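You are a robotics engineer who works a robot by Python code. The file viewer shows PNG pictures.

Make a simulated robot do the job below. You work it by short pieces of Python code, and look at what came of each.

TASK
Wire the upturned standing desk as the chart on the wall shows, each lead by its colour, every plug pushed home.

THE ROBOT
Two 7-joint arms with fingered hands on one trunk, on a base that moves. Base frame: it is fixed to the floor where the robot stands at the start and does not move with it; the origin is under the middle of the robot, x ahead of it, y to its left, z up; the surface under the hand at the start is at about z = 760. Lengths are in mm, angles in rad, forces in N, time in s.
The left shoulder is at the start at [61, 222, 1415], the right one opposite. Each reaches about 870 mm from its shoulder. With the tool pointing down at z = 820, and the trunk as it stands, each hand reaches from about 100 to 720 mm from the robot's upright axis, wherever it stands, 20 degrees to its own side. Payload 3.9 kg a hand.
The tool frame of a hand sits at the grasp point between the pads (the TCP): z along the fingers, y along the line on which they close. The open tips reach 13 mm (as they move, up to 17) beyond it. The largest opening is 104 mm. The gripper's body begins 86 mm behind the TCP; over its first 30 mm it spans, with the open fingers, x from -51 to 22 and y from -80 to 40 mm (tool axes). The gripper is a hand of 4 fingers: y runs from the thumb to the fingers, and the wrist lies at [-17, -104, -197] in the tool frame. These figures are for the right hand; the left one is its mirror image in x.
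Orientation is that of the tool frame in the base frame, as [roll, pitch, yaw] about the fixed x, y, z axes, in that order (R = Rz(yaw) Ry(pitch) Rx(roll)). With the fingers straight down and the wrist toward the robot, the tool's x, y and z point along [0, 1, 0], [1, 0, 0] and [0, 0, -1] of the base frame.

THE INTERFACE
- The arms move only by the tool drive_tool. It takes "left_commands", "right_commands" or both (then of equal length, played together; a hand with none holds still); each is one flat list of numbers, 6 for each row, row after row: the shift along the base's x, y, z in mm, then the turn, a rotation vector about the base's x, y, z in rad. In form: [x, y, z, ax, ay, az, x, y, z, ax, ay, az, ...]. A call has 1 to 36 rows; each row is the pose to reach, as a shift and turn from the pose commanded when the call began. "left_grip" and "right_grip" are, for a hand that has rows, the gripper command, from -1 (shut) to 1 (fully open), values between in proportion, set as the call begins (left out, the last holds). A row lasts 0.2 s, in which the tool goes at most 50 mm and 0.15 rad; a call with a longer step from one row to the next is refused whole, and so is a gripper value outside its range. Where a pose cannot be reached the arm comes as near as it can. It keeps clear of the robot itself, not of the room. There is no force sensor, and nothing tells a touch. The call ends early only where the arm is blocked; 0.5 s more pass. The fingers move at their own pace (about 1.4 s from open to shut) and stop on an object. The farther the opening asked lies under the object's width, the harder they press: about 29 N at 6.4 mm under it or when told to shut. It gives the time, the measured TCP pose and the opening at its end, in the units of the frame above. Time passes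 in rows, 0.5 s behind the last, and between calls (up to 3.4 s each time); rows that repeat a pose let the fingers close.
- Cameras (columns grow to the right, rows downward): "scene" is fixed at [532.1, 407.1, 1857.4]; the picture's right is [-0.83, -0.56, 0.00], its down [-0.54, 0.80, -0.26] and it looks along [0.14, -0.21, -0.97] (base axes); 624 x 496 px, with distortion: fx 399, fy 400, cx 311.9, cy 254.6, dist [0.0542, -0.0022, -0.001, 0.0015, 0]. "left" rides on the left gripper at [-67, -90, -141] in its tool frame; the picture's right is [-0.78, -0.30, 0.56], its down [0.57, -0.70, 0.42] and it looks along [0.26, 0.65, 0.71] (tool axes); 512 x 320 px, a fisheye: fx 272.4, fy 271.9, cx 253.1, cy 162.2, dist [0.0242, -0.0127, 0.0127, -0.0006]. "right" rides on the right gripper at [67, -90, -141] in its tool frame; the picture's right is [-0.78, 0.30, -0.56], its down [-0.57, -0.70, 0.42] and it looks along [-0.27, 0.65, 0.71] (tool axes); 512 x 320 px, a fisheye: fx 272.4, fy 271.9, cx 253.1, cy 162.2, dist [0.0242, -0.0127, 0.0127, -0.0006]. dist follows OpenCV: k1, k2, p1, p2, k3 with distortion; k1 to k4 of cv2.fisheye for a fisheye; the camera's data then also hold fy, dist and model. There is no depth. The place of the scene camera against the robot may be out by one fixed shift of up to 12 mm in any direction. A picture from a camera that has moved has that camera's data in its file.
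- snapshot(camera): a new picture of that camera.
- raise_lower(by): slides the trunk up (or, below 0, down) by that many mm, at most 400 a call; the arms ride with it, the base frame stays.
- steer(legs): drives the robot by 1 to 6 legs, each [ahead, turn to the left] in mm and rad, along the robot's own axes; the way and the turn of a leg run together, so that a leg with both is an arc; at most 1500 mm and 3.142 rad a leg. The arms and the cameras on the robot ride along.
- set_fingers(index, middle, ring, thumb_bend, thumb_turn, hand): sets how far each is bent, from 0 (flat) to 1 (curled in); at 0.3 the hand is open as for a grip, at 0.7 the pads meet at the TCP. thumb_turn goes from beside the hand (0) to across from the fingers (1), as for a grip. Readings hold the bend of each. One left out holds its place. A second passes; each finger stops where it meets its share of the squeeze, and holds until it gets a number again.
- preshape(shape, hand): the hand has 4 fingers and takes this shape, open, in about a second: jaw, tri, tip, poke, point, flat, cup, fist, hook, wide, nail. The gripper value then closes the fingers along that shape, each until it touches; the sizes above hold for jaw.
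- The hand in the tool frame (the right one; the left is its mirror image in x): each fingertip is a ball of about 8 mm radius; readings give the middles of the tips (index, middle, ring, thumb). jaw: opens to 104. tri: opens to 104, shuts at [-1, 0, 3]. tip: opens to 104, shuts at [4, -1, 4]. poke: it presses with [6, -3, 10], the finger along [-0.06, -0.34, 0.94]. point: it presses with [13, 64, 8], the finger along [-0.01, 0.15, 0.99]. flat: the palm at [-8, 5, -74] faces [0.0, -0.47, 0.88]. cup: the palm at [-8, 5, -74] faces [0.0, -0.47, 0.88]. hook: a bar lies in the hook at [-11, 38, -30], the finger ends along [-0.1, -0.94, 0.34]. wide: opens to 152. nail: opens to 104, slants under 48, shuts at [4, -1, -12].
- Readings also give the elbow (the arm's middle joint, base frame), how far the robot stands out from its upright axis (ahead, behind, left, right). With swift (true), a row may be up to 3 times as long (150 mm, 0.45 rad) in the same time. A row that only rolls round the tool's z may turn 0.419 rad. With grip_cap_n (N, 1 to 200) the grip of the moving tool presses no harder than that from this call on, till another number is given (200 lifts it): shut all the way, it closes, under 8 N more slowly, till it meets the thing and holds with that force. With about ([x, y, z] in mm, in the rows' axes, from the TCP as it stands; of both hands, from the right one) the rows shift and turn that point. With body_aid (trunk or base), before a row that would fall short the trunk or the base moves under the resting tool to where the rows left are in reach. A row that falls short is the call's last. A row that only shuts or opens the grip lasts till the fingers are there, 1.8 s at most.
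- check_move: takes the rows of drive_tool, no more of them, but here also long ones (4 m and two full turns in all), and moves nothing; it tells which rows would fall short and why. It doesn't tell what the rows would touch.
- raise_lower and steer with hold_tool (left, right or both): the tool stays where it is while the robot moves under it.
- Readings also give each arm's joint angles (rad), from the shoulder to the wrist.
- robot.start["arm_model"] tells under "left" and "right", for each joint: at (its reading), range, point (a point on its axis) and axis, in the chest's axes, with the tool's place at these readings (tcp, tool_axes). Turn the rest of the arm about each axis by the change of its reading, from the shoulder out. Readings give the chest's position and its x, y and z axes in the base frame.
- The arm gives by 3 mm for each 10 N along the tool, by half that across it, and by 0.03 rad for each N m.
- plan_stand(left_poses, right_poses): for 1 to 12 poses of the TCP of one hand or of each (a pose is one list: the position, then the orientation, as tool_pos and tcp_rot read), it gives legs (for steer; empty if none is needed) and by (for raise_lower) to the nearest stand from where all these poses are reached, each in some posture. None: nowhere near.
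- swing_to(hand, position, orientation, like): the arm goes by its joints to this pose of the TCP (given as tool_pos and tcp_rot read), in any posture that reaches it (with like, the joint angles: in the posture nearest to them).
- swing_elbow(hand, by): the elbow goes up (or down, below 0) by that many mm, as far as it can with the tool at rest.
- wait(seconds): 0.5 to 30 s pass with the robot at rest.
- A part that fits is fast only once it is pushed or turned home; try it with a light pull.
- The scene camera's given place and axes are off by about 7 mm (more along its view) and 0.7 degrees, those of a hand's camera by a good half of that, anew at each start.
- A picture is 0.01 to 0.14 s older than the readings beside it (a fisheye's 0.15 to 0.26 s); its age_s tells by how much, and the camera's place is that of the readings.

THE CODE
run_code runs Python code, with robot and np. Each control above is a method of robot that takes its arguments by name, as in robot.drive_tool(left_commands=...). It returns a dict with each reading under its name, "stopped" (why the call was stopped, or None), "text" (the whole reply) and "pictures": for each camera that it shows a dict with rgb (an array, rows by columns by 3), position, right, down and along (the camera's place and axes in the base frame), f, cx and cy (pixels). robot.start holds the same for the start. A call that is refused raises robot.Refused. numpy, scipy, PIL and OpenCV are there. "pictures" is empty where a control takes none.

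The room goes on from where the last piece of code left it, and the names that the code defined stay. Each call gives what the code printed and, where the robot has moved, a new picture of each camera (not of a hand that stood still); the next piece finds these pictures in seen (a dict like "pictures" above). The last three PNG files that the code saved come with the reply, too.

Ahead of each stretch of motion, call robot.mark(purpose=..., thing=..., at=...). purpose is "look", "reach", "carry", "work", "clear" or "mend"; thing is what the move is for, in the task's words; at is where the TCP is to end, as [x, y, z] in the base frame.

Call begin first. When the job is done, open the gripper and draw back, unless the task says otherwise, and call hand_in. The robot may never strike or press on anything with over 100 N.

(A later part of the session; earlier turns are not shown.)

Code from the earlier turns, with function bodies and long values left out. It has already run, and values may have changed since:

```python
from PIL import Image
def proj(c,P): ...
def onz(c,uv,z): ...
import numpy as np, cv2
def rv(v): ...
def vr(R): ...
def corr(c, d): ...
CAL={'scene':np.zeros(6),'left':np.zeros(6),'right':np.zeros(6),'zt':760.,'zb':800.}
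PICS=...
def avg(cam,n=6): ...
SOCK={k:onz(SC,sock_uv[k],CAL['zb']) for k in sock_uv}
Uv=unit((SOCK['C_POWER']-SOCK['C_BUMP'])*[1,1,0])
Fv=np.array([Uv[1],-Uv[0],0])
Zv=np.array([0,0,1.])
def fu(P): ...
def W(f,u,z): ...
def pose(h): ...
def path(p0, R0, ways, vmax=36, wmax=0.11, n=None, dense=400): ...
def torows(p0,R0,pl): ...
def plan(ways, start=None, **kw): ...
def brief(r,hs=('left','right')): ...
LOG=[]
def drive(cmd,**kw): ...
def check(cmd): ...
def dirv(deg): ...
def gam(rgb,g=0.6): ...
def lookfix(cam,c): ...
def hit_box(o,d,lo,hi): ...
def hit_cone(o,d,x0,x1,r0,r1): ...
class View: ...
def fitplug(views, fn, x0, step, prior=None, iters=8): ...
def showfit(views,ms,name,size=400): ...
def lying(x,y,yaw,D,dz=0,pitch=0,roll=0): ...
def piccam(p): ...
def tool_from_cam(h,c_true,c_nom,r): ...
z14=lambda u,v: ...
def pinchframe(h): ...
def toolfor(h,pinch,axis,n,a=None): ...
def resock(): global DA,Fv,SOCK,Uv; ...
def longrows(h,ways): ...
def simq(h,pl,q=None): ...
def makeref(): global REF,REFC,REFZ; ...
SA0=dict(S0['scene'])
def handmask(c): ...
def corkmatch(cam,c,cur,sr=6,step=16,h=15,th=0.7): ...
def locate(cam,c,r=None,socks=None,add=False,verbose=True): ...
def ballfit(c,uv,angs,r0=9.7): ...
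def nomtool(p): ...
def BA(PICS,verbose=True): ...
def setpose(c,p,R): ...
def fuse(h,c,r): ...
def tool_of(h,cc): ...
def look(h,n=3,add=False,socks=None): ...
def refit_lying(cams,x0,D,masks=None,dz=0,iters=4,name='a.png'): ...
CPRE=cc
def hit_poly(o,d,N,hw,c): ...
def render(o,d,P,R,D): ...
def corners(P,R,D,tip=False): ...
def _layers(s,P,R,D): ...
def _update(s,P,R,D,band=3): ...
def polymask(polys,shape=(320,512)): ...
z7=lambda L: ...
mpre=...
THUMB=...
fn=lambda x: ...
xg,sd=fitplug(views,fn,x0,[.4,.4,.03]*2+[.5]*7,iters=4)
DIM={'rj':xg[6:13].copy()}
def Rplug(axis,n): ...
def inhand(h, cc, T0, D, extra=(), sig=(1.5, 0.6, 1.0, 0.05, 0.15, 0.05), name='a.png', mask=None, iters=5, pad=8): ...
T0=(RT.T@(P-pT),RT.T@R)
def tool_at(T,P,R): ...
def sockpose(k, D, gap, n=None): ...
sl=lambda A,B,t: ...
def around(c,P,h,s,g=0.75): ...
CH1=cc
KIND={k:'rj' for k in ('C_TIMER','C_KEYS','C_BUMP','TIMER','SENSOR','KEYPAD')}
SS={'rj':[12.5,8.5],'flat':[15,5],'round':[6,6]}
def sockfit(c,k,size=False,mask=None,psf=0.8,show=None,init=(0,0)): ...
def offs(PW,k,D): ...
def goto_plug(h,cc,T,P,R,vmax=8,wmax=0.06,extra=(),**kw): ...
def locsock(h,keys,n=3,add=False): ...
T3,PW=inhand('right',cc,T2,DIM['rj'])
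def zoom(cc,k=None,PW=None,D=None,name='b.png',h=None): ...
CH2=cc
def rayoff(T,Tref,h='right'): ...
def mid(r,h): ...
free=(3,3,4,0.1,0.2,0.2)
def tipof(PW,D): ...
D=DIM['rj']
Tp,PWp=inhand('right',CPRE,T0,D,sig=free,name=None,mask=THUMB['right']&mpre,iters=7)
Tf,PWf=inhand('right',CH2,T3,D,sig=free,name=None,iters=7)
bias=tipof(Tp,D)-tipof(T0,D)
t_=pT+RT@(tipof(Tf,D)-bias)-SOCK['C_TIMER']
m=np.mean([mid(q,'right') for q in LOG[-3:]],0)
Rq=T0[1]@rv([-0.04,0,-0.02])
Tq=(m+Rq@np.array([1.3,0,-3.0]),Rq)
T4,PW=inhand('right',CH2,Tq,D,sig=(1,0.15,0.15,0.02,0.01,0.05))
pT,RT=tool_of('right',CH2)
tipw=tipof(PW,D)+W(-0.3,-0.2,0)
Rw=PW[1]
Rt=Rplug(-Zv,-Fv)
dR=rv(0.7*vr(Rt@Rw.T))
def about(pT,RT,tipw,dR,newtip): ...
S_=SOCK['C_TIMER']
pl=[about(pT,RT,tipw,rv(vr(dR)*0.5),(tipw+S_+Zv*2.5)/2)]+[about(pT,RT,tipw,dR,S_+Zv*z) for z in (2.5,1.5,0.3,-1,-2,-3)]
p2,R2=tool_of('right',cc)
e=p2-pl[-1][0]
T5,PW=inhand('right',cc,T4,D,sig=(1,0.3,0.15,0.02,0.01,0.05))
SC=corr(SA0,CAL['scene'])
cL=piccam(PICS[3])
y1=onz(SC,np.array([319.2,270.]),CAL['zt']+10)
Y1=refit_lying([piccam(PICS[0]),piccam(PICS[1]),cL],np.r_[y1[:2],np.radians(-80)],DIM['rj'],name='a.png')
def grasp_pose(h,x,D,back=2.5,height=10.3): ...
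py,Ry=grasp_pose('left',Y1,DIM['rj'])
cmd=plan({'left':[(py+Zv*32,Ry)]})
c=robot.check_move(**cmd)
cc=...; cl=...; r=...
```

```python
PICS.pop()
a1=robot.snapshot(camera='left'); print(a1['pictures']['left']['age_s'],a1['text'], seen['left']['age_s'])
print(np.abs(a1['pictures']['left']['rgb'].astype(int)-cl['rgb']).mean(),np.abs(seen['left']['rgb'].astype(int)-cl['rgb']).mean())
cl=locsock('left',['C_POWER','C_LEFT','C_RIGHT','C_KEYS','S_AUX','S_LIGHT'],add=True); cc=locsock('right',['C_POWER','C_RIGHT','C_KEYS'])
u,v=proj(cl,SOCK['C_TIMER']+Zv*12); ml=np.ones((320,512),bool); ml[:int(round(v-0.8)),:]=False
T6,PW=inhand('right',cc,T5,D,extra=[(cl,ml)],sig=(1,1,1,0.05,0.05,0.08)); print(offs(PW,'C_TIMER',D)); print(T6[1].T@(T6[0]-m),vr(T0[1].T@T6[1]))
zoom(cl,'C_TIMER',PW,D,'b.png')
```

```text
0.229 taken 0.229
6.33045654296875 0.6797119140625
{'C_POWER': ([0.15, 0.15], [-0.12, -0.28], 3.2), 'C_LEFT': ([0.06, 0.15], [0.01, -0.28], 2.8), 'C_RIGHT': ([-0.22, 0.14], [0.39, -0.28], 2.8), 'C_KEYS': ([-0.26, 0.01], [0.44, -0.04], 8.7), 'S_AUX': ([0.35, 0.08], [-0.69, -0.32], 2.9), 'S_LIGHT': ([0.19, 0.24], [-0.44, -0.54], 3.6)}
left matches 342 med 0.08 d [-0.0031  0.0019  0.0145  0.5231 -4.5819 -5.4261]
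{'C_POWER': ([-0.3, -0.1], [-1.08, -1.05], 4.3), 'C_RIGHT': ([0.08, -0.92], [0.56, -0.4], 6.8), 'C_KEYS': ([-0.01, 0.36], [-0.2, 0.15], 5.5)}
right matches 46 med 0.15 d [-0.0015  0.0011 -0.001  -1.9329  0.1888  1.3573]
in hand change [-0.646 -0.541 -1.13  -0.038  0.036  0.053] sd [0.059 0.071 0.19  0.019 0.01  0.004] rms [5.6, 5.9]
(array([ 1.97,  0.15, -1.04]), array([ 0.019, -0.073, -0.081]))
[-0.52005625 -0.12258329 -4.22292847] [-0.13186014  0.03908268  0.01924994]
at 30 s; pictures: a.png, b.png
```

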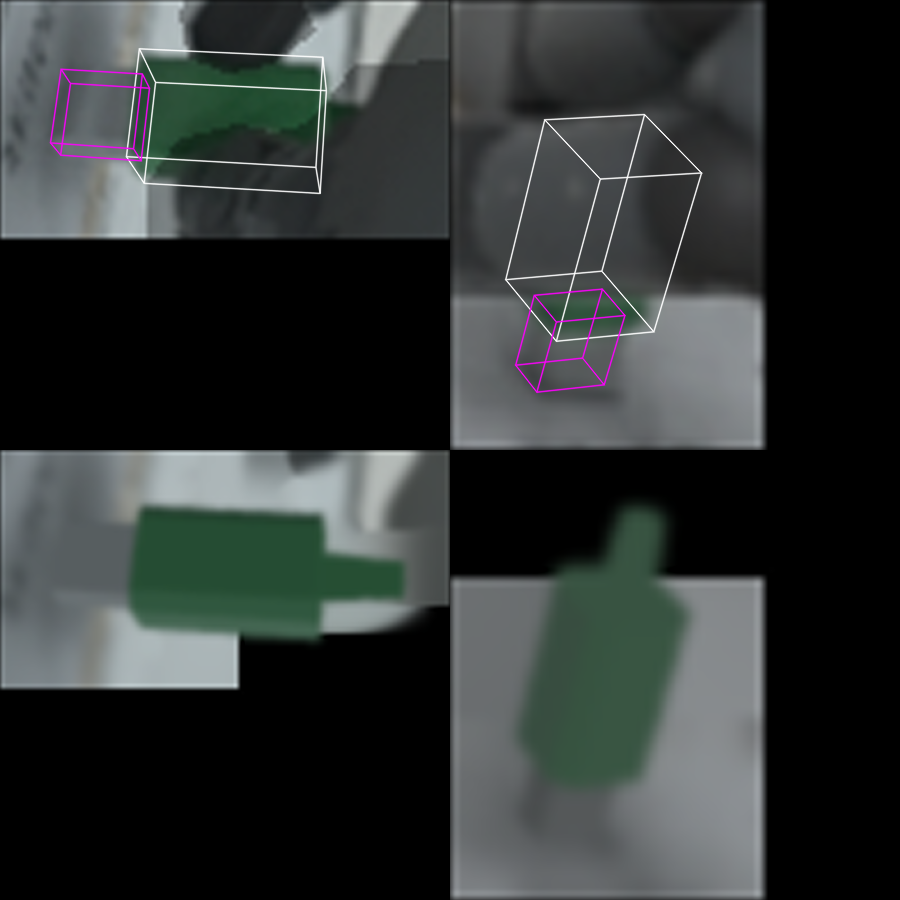

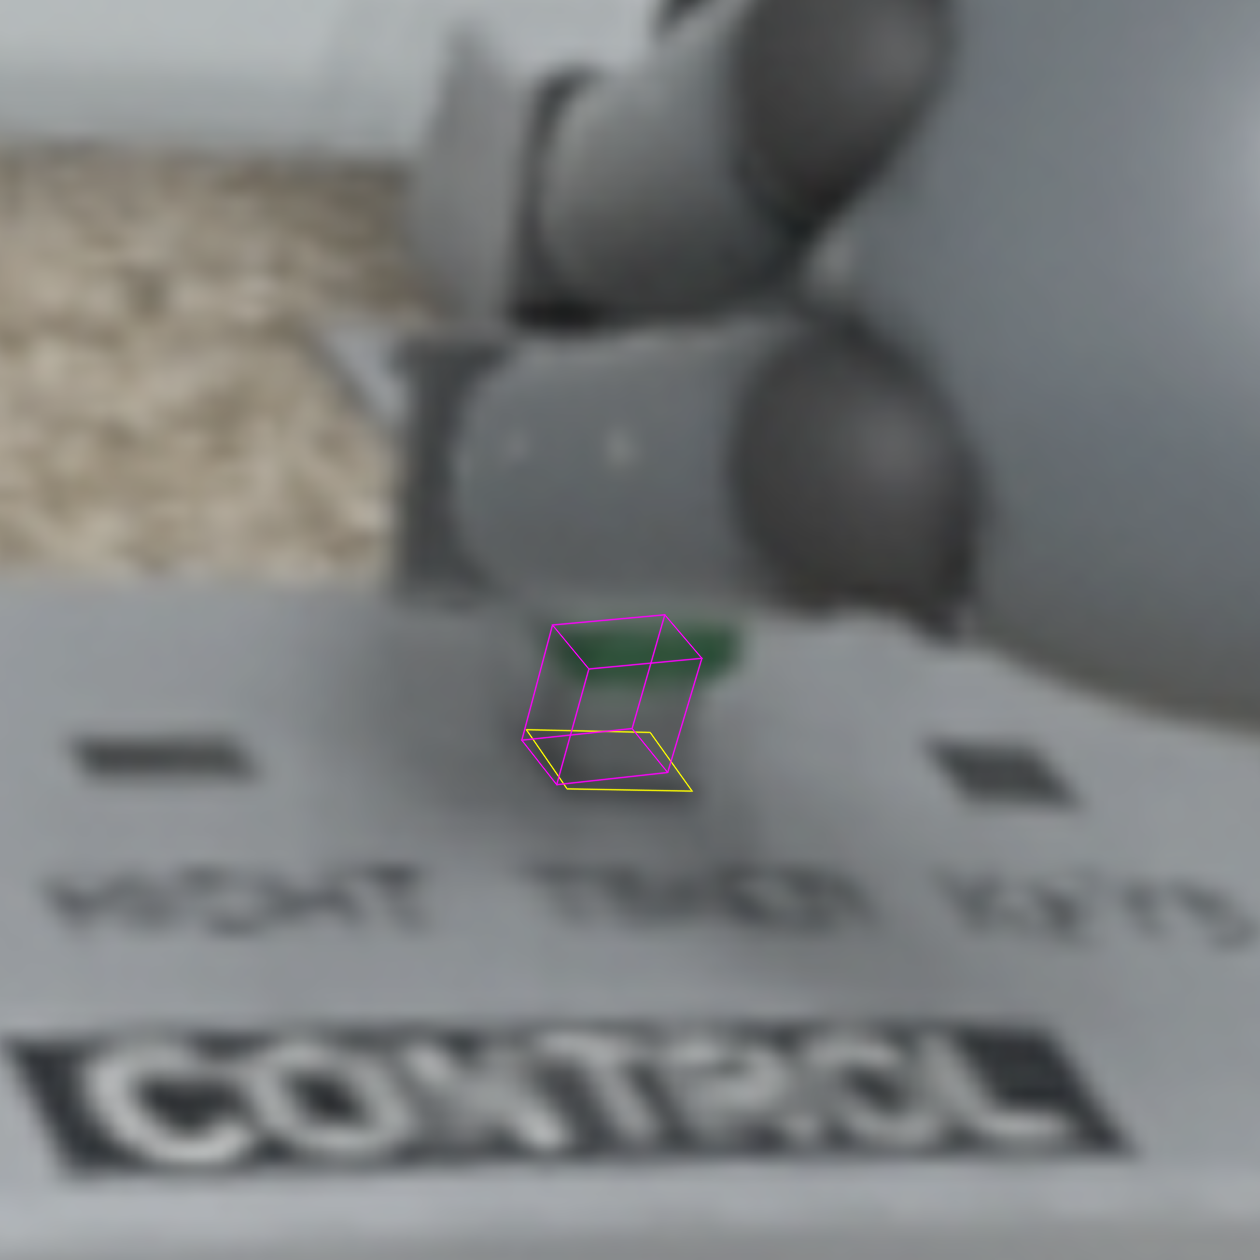

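```python
def enh(c,P,h,s,lo=None,hi=None,k=None,PW=None,D=None):
    u,v=proj(c,P);M=np.array([[s,0,-(u-h)*s],[0,s,-(v-h)*s]],float)
    im=cv2.warpAffine(c['rgb'].astype(np.float32),M,(int(2*h*s),int(2*h*s)),flags=cv2.INTER_CUBIC)
    lo=np.percentile(im,2) if lo is None else lo;hi=np.percentile(im,90) if hi is None else hi
    im=np.clip((im-lo)/(hi-lo)*255,0,255).astype(np.uint8)
    f=lambda Q:tuple((((proj(c,Q)-[u-h,v-h])*s)*16).astype(int))
    if k:
        a,b=SS[KIND[k]];Q=[SOCK[k]+Uv*i*a/2+Fv*j*b/2 for i,j in ((-1,-1),(1,-1),(1,1),(-1,1))]
        for i in range(4): cv2.circle(im,f(Q[i]),40,(255,255,0),-1,cv2.LINE_AA,4)
    if PW:
        for Q in corners(*PW,D,True): cv2.circle(im,f(Q),30,(255,0,255),-1,cv2.LINE_AA,4)
    return im
c8=dict(cc);c8['rgb']=avg('right',12)['rgb'];l8=dict(cl);l8['rgb']=avg('left',12)['rgb']
Image.fromarray(np.hstack([enh(c8,S_+Zv*6,20,20,55,140,'C_TIMER'),enh(l8,S_+Zv*5,12.5,32,50,150,'C_TIMER')])).save('a.png')
Image.fromarray(np.hstack([enh(CPRE,tipof(lying(*xg[:3],D)[:2],D),20,20,40,190),enh(CH1,S_+Zv*14,20,20,55,160,'C_TIMER')])).save('b.png')
```

```text
at 30 s; pictures: a.png, b.png
```

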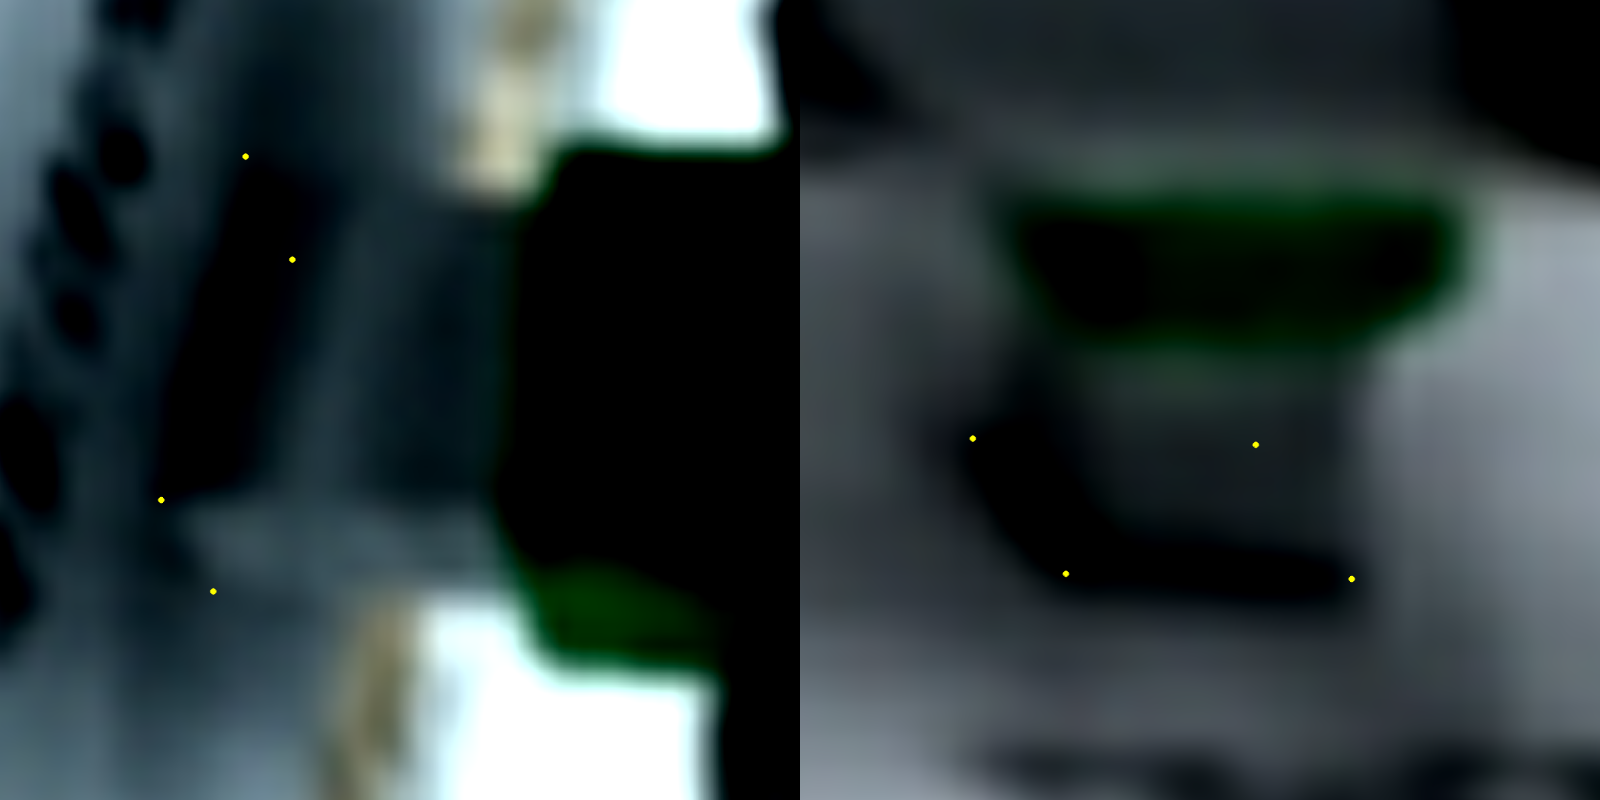

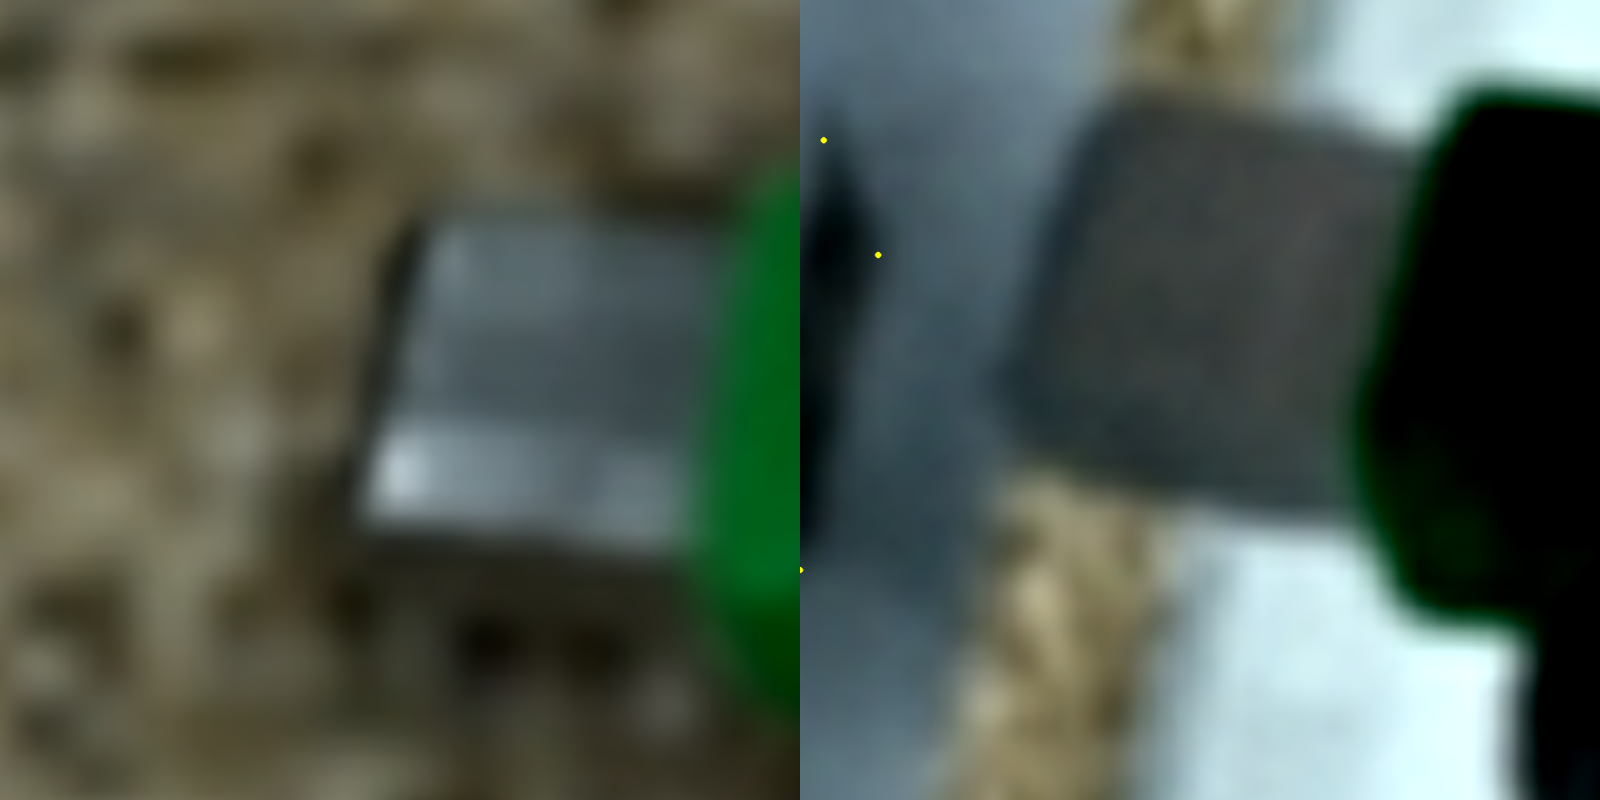

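```python
pT,RT=tool_of('right',cc); tipw=S_+W(0.5,-0.5,-0.7)
Rw=PW[1]; print(vr(Rt@Rw.T)@np.array([Fv,Uv,Zv]).T)
dR=rv(0.06*Fv*np.sign(vr(Rt@Rw.T)@Fv)+0.04*Zv*np.sign(vr(Rt@Rw.T)@Zv))
pl=[about(pT,RT,tipw,rv(vr(dR)*0.5),tipw+W(-0.2,0.4,0.3)),about(pT,RT,tipw,dR,tipw+W(-0.4,0.7,0.3))]+[about(pT,RT,tipw,dR,tipw+W(-0.4,0.7,z)) for z in (-1,-2.5,-4,-4,-4)]
robot.mark(purpose='work',thing='green plug into CONTROL: TIMER',at=[float(v) for v in pl[-1][0]])
r=drive({'right_commands':torows(pT,RT,pl)})
cc=locsock('right',['C_POWER','C_RIGHT','C_KEYS']); p2,R2=tool_of('right',cc); e=p2-pl[-1][0]; print('tool err',fu(e),e[2],vr(R2@pl[-1][1].T))
T7,PW=inhand('right',cc,T5,D,sig=(2,0.5,0.15,0.02,0.01,0.08)); print(offs(PW,'C_TIMER',D))
cl=locsock('left',['C_POWER','C_LEFT','C_RIGHT','S_AUX','S_LIGHT'],add=True)
Image.fromarray(np.hstack([around(cl,S_+Zv*12,30,14),around(cc,S_+Zv*12,42,10)])).save('b.png')
```

```text
[ 0.07349105  0.01612836 -0.08102727]
t 31.4 stopped None chest [186.9, 22.1, 1181.3] base [188.2, 25.7, 0.231]
right [850.6, 74.4, 824.2] [ 845.  -122.7] [2.797, 0.897, 2.881] open 14.5 q [0.202, 0.401, -0.496, 1.717, 0.511, -0.468, -1.044] elbow [415.6, -254.0, 920.8] tips [7.8, 11.7, 3.5] [-0.6, -12.9, 2.4]
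{'C_POWER': ([-0.36, -0.1], [-1.38, -1.4], 4.5), 'C_RIGHT': ([-0.33, -0.24], [-0.46, -1.12], 5.9), 'C_KEYS': ([-0.27, 0.09], [-0.14, -0.65], 4.5)}
right matches 46 med 0.13 d [ 0.0005  0.0029 -0.0014 -1.4793  0.1391  0.6685]
tool err [-0.4 -0.1] 2.3190110930748915 [ 0.00231812 -0.00259731 -0.00361767]
in hand change [-1.048 -0.122 -0.043 -0.016  0.011  0.072] sd [0.067 0.071 0.137 0.015 0.008 0.005] rms [6.0]
(array([-0.46, -0.17, -2.26]), array([-0.004, -0.031, -0.015]))
{'C_POWER': ([0.21, 0.11], [-0.19, -0.23], 2.6), 'C_LEFT': ([0.07, 0.15], [0.0, -0.28], 3.5), 'C_RIGHT': ([-0.13, 0.14], [0.26, -0.27], 3.1), 'S_AUX': ([0.31, 0.08], [-0.62, -0.3], 3.2), 'S_LIGHT': ([0.12, 0.2], [-0.32, -0.43], 3.5)}
left matches 339 med 0.09 d [-0.0009  0.0013 -0.0015 -0.5831 -0.9714  0.513 ]
at 31 s; pictures: scene, right, a.png, b.png
```

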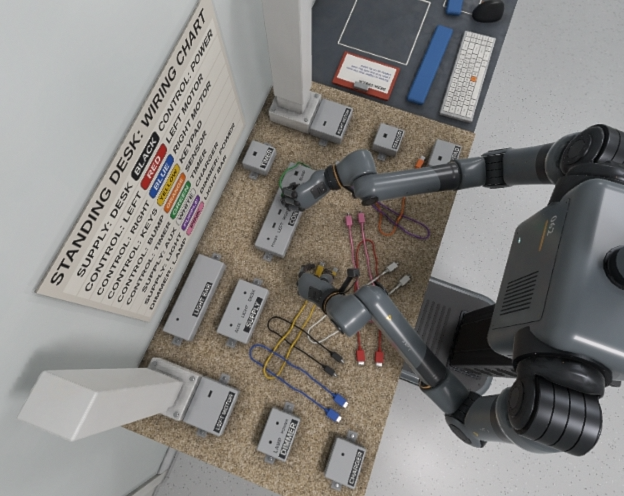

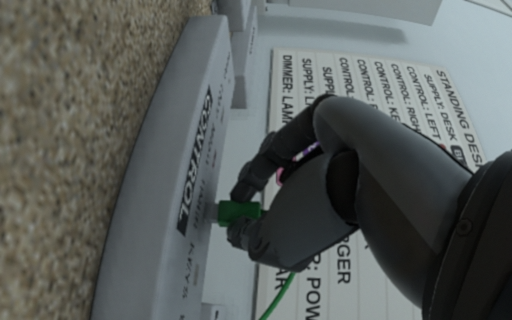

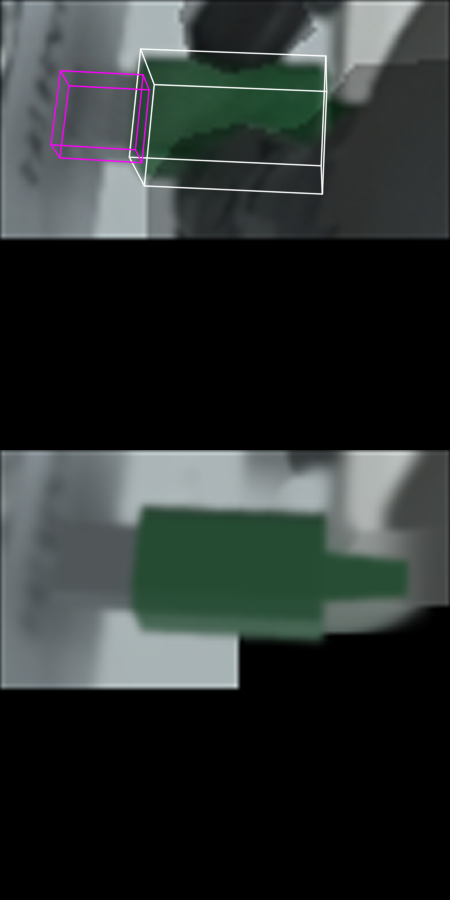

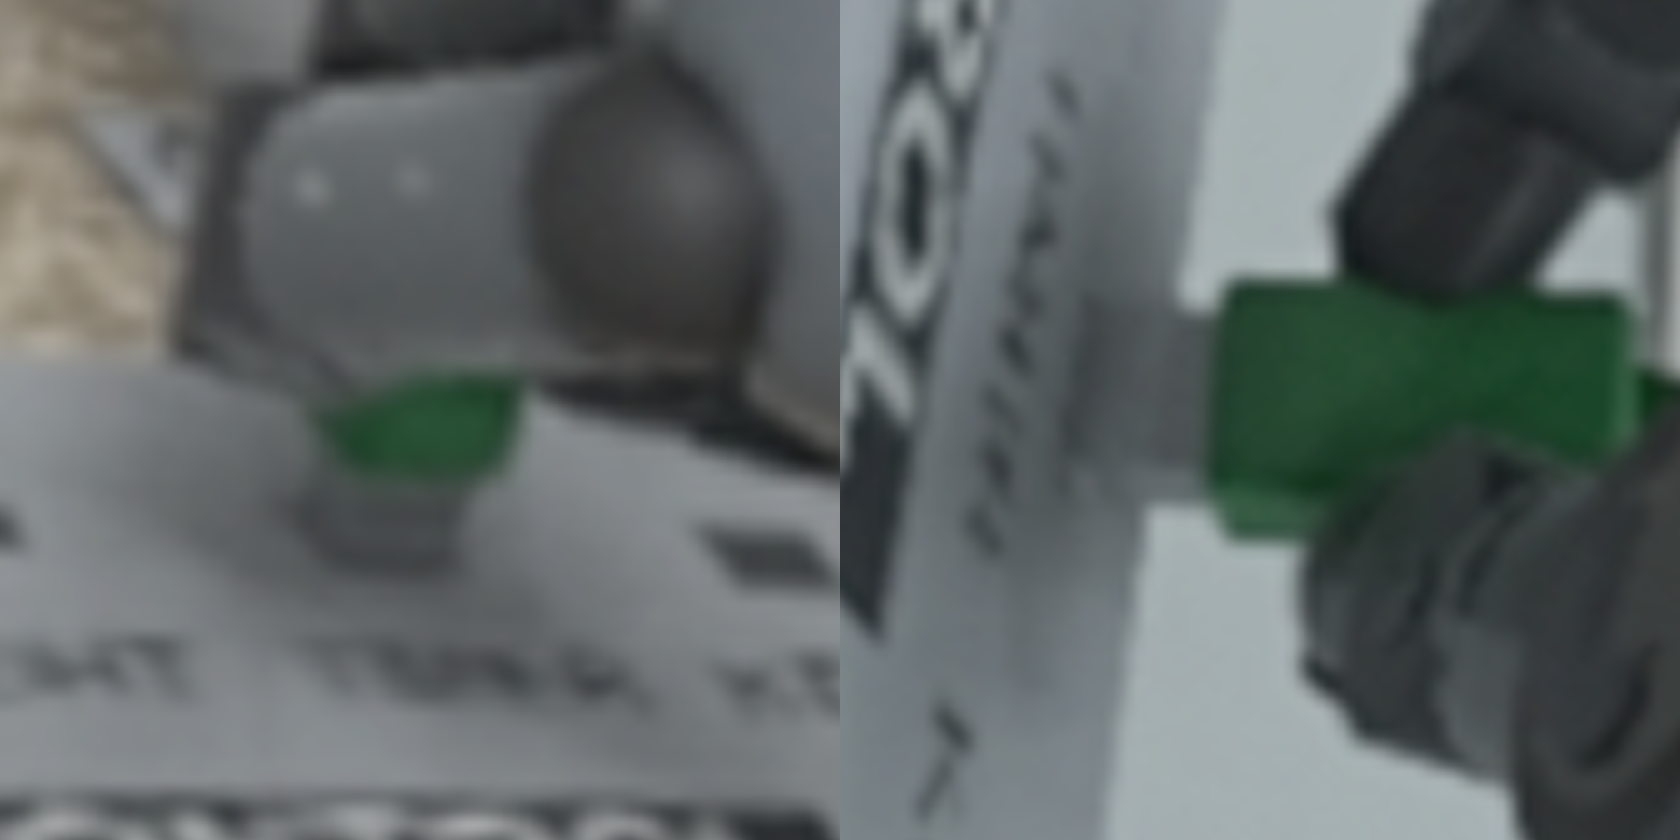

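```python
def push(h,zs,lat=np.zeros(3),hold=2,**kw):
    zs=list(zs)+[zs[-1]]*hold
    return drive({h+'_commands':[float(v) for i,z in enumerate(zs) for v in np.r_[lat*min(1,(i+1)/2)+Zv*z,0,0,0]]},**kw)
pb=p2
r=push('right',[-1.3,-2.7,-4])
cc=locsock('right',['C_POWER','C_RIGHT','C_KEYS']); p2,R2=tool_of('right',cc); e=p2-pb; print('tool moved',fu(e),e[2])
T8,PW=inhand('right',cc,T7,D,sig=(2,0.5,0.15,0.02,0.01,0.08)); print(offs(PW,'C_TIMER',D))
cl=dict(cl);cl['rgb']=avg('left',3)['rgb']
Image.fromarray(np.hstack([around(cl,S_+Zv*12,30,14),around(cc,S_+Zv*12,42,10)])).save('b.png')
```

```text
t 32.5 stopped None chest [187.1, 21.4, 1182.2] base [188.2, 25.7, 0.231]
right [849.5, 74.2, 821.4] [ 843.9 -122.7] [2.798, 0.899, 2.881] open 14.5 q [0.202, 0.401, -0.499, 1.71, 0.513, -0.459, -1.047] elbow [415.6, -254.0, 920.8] tips [7.8, 11.7, 3.5] [-0.6, -12.9, 2.4]
{'C_POWER': ([0.08, -0.27], [0.49, 0.11], 6.5), 'C_RIGHT': ([-0.26, 1.23], [-1.16, -0.15], 6.0), 'C_KEYS': ([0.24, -0.04], [0.1, 0.63], 6.5)}
right matches 48 med 0.16 d [ 0.0001  0.0014 -0.0032 -1.4153  0.1521  0.8738]
tool moved [-0.8 -0.2] -2.2542994356580266
in hand change [ 0.058 -0.01   0.005 -0.009  0.007 -0.009] sd [0.065 0.073 0.138 0.016 0.008 0.005] rms [6.8]
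(array([-1.04, -0.17, -4.58]), array([ 0.004, -0.024, -0.024]))
at 33 s; pictures: scene, a.png, b.png
```

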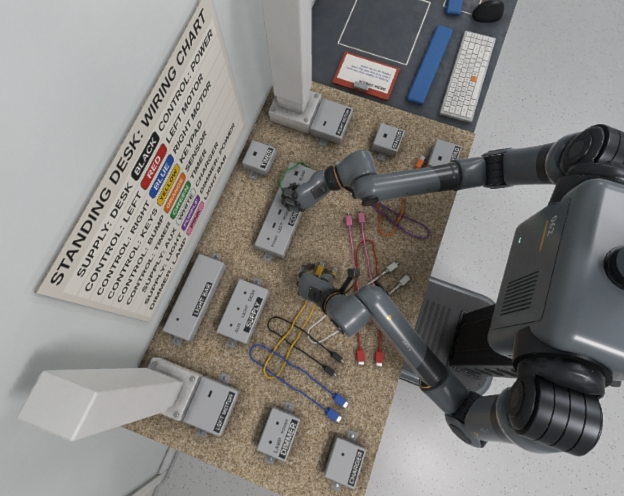

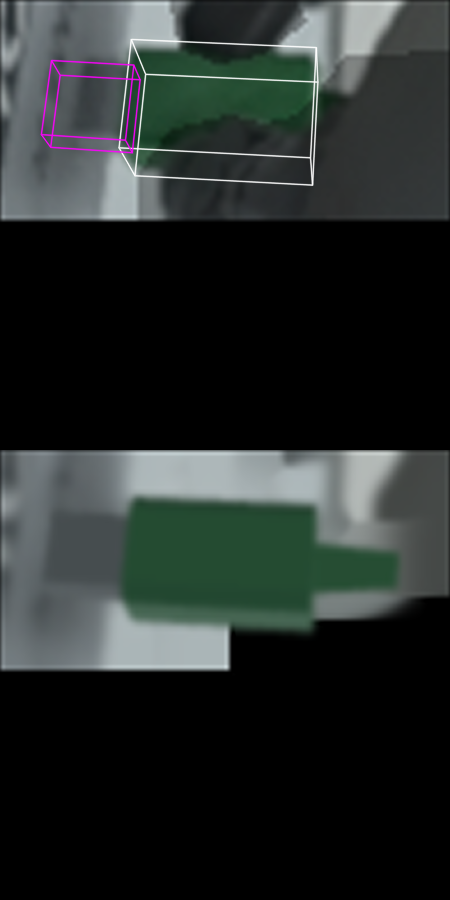

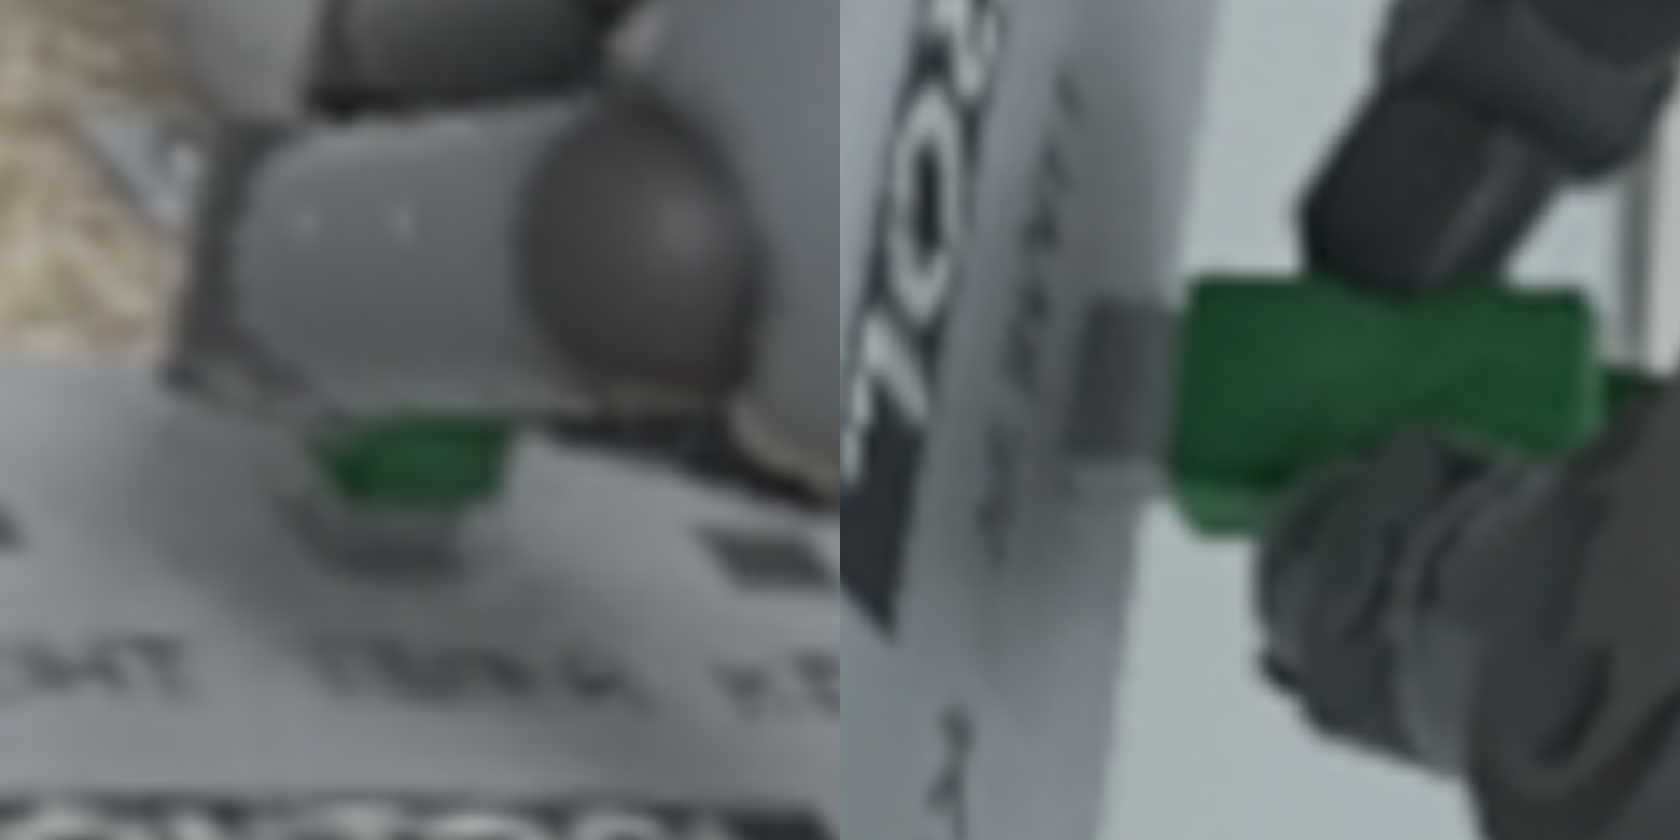

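```python
pb=p2; print(cc['position'])
r=push('right',[-2.5,-5,-7.5,-9.5,-11],hold=3)
cc=locsock('right',[]); p2,R2=tool_of('right',cc); e=p2-pb; print('tool moved',fu(e),e[2])
T9,PW=inhand('right',cc,T8,D,sig=(2,0.5,0.15,0.02,0.01,0.08)); print(offs(PW,'C_TIMER',D))
cl=dict(cl);cl['rgb']=avg('left',3)['rgb']
Image.fromarray(np.hstack([around(cl,S_+Zv*12,30,14),around(cc,S_+Zv*12,42,10)])).save('b.png')
```

```text
[699.87775384 -21.18811988 835.70923701]
t 34.2 stopped None chest [185.3, 21.1, 1182.5] base [188.2, 25.7, 0.231]
right [849.6, 74.1, 816.2] [ 843.9 -122.8] [2.791, 0.9, 2.876] open 14.6 q [0.199, 0.401, -0.506, 1.693, 0.517, -0.433, -1.056] elbow [416.4, -253.2, 920.3] tips [7.8, 11.7, 3.5] [-0.6, -12.9, 2.4]
{}
right matches 45 med 0.16 d [-0.0017  0.0008 -0.0019 -1.8344  0.5875  0.8645]
tool moved [-0.2 -0.7] -6.8564359067925125
in hand change [-0.137  0.028  0.033  0.009  0.007 -0.007] sd [0.075 0.092 0.143 0.018 0.008 0.006] rms [9.2]
(array([ -0.97,  -0.61, -11.29]), array([ 0.015, -0.015, -0.014]))
at 34 s; pictures: scene, right, a.png, b.png
```

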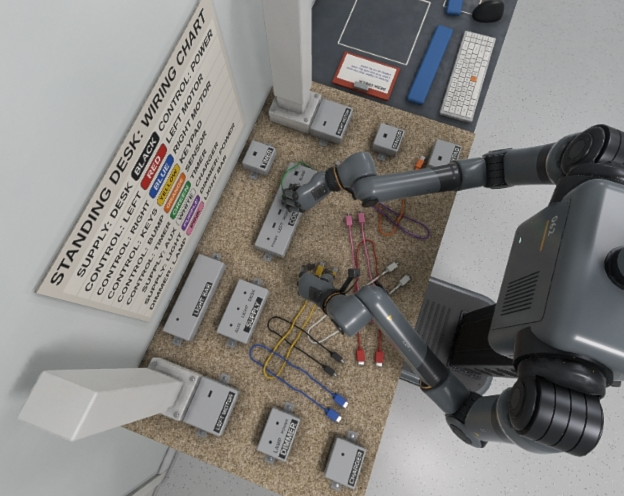

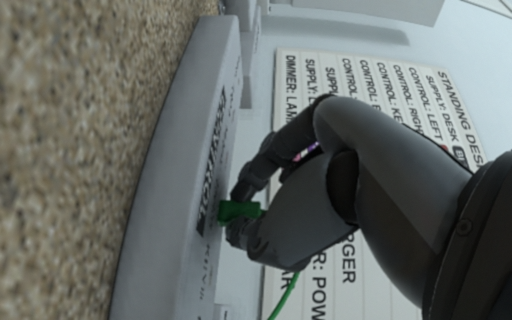

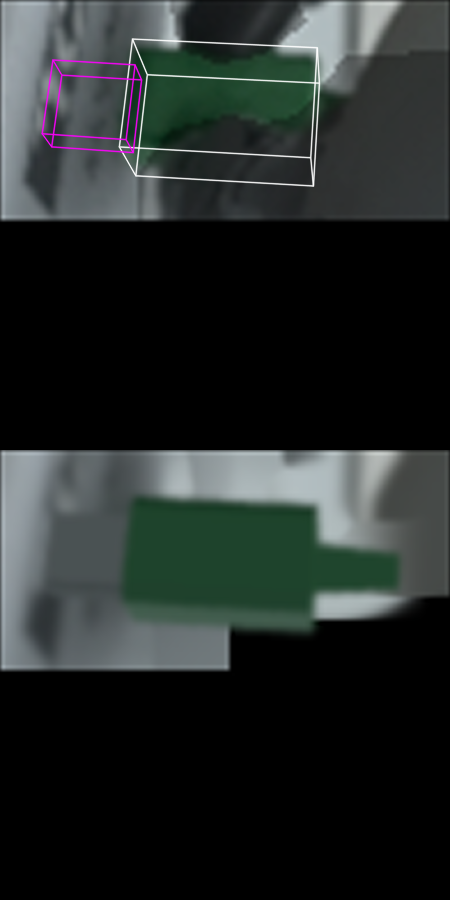

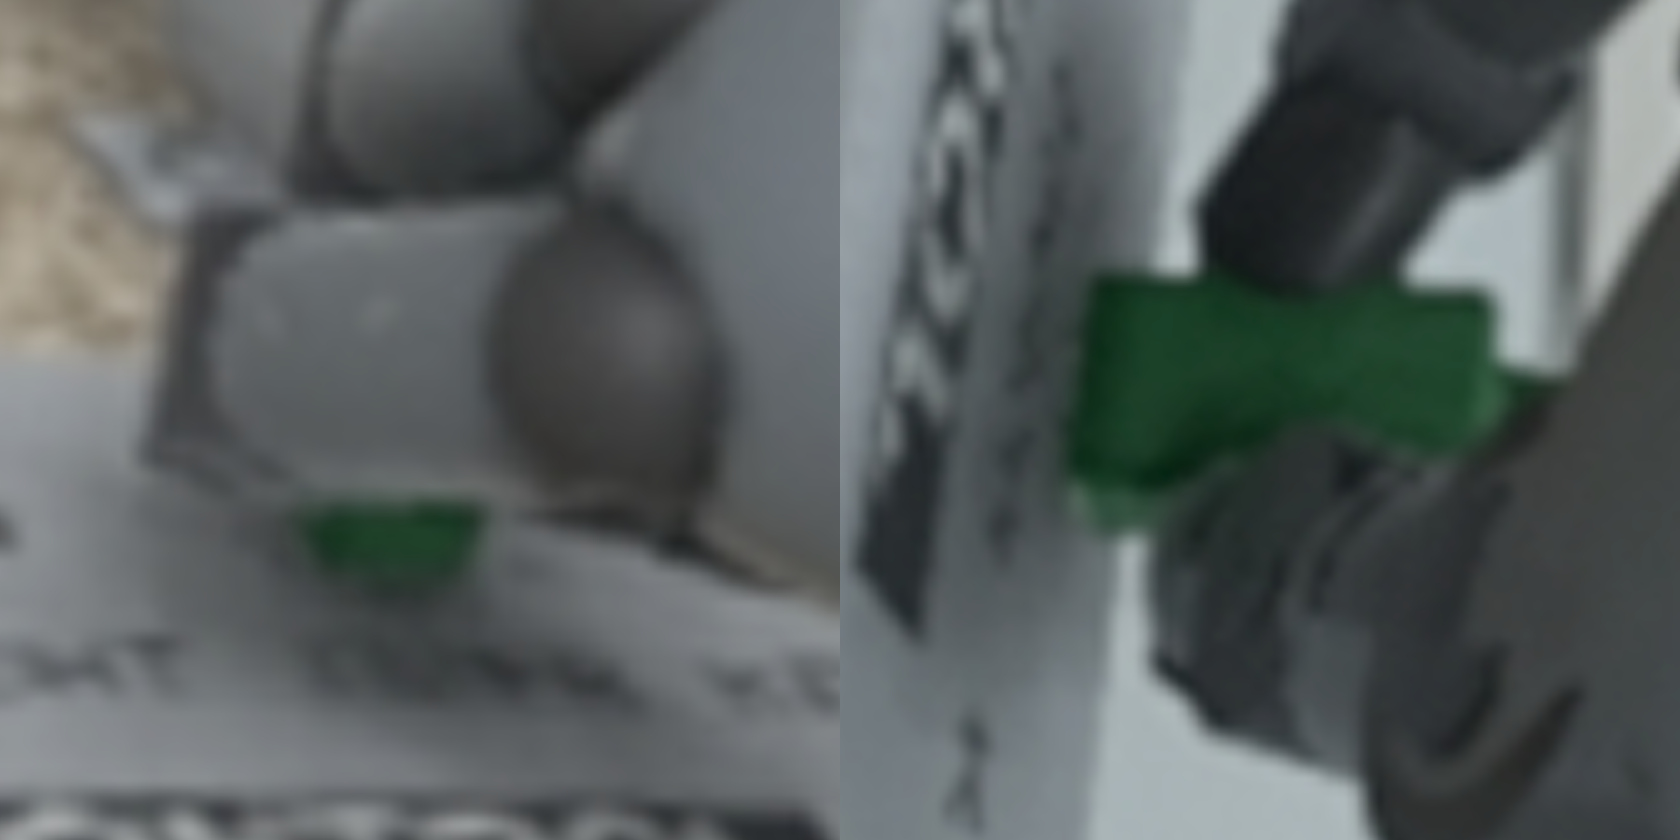

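```python
pb=p2; CB=cc
r=push('right',[-1,-2],hold=3)
cc=locsock('right',[]); p2,R2=tool_of('right',cc); e=p2-pb; print('tool moved',fu(e),e[2])
T9,PW=inhand('right',cc,T9,D,sig=(2,0.5,0.15,0.02,0.01,0.08),name=None); print(offs(PW,'C_TIMER',D))
cl=dict(cl);cl['rgb']=avg('left',3)['rgb']
Image.fromarray(np.hstack([enh(CB,S_+Zv*5,20,20,20,130),enh(cc,S_+Zv*5,20,20,20,130)])).save('b.png')
```

```text
t 35.3 stopped None chest [184.8, 20.9, 1182.5] base [188.2, 25.7, 0.231]
right [849.5, 74.0, 815.9] [ 843.8 -122.9] [2.786, 0.905, 2.873] open 14.6 q [0.199, 0.4, -0.506, 1.689, 0.517, -0.428, -1.058] elbow [416.4, -253.2, 920.3] tips [7.8, 11.7, 3.5] [-0.6, -12.9, 2.4]
{}
right matches 46 med 0.13 d [ 0.0002  0.     -0.0003 -1.1651 -0.2855  0.7663]
tool moved [0. 0.] -0.38133203191353005
in hand change [-0.181  0.015  0.035  0.015  0.002 -0.002] sd [0.073 0.088 0.141 0.018 0.008 0.006] rms [9.2]
(array([ -0.82,  -0.47, -11.49]), array([ 0.02 , -0.011, -0.   ]))
at 35 s; pictures: scene, b.png
```

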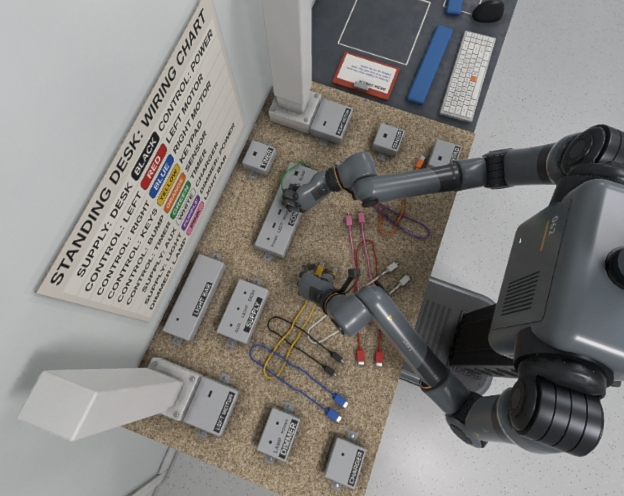

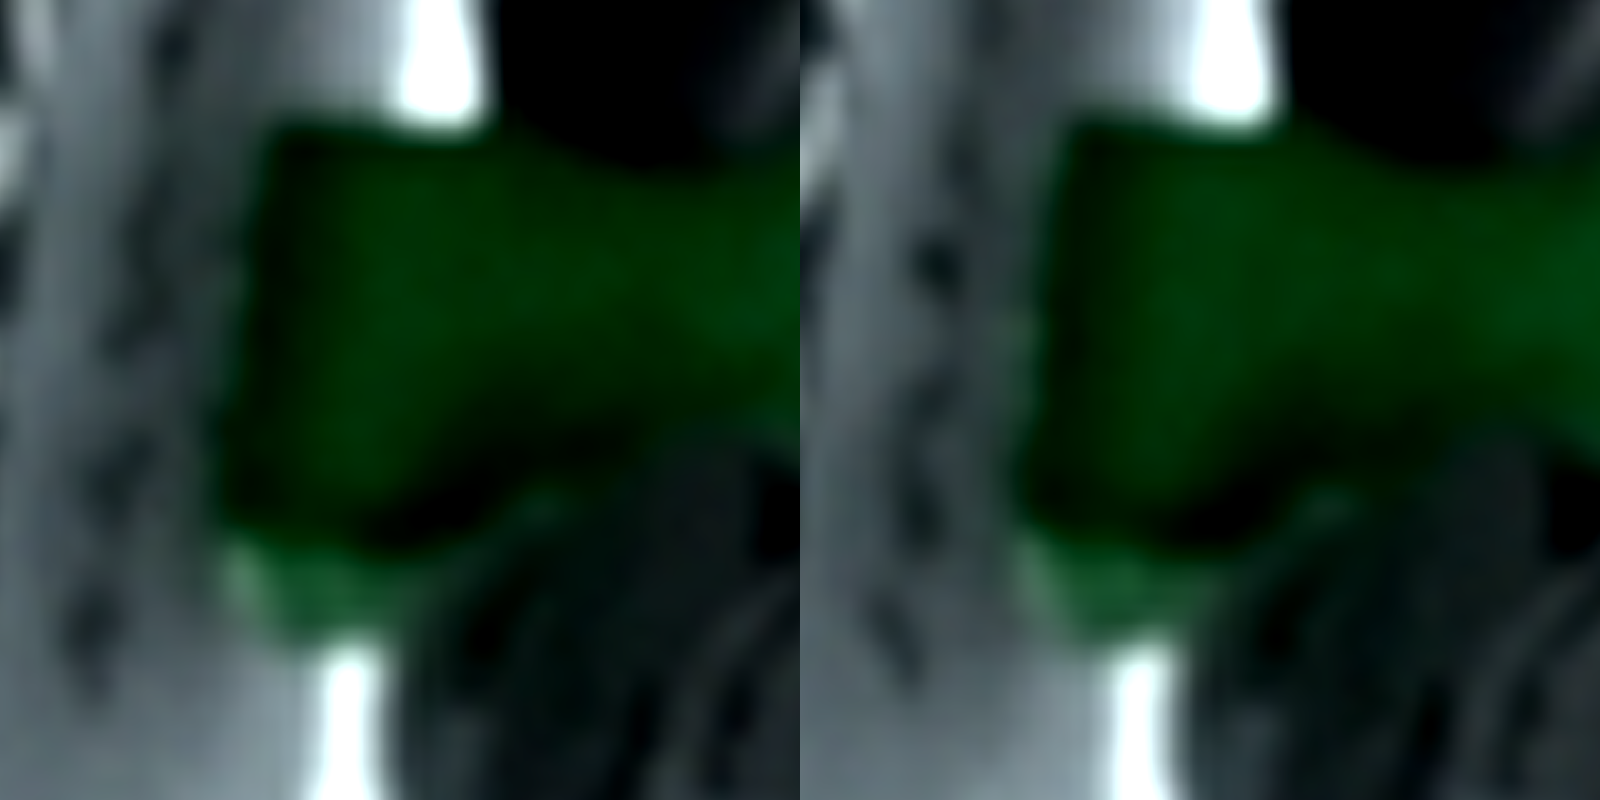

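```python
pb=p2
robot.mark(purpose='work',thing='light pull on the green plug in CONTROL: TIMER',at=[float(v) for v in pb])
r=push('right',[4,8,11,12],hold=3)
cc=locsock('right',[]); p2,R2=tool_of('right',cc); e=p2-pb; print('tool moved',fu(e),e[2])
T10,PW=inhand('right',cc,T9,D,sig=(2,0.5,0.15,0.02,0.01,0.08),name=None); print(offs(PW,'C_TIMER',D))
cl=dict(cl);cl['rgb']=avg('left',3)['rgb']
Image.fromarray(np.hstack([around(cl,S_+Zv*12,30,14),around(cc,S_+Zv*12,42,10)])).save('b.png')
```

```text
t 36.9 stopped None chest [188.0, 22.2, 1182.4] base [188.2, 25.7, 0.231]
right [849.9, 74.1, 816.2] [ 844.2 -122.9] [2.808, 0.895, 2.89] open 14.5 q [0.202, 0.405, -0.504, 1.703, 0.511, -0.454, -1.045] elbow [414.6, -255.3, 924.1] tips [7.8, 11.7, 3.5] [1.9, -13.4, 2.2]
{}
right matches 49 med 0.14 d [-0.0001  0.0009 -0.0009 -0.6777  0.3048  0.6436]
tool moved [ 0.4 -0.5] 1.7968712172724963
in hand change [ 1.763 -0.381 -0.011  0.005  0.006 -0.036] sd [0.073 0.09  0.143 0.017 0.008 0.006] rms [9.3]
(array([ -0.61,   0.03, -11.48]), array([0.013, 0.017, 0.005]))
at 37 s; pictures: scene, b.png
```

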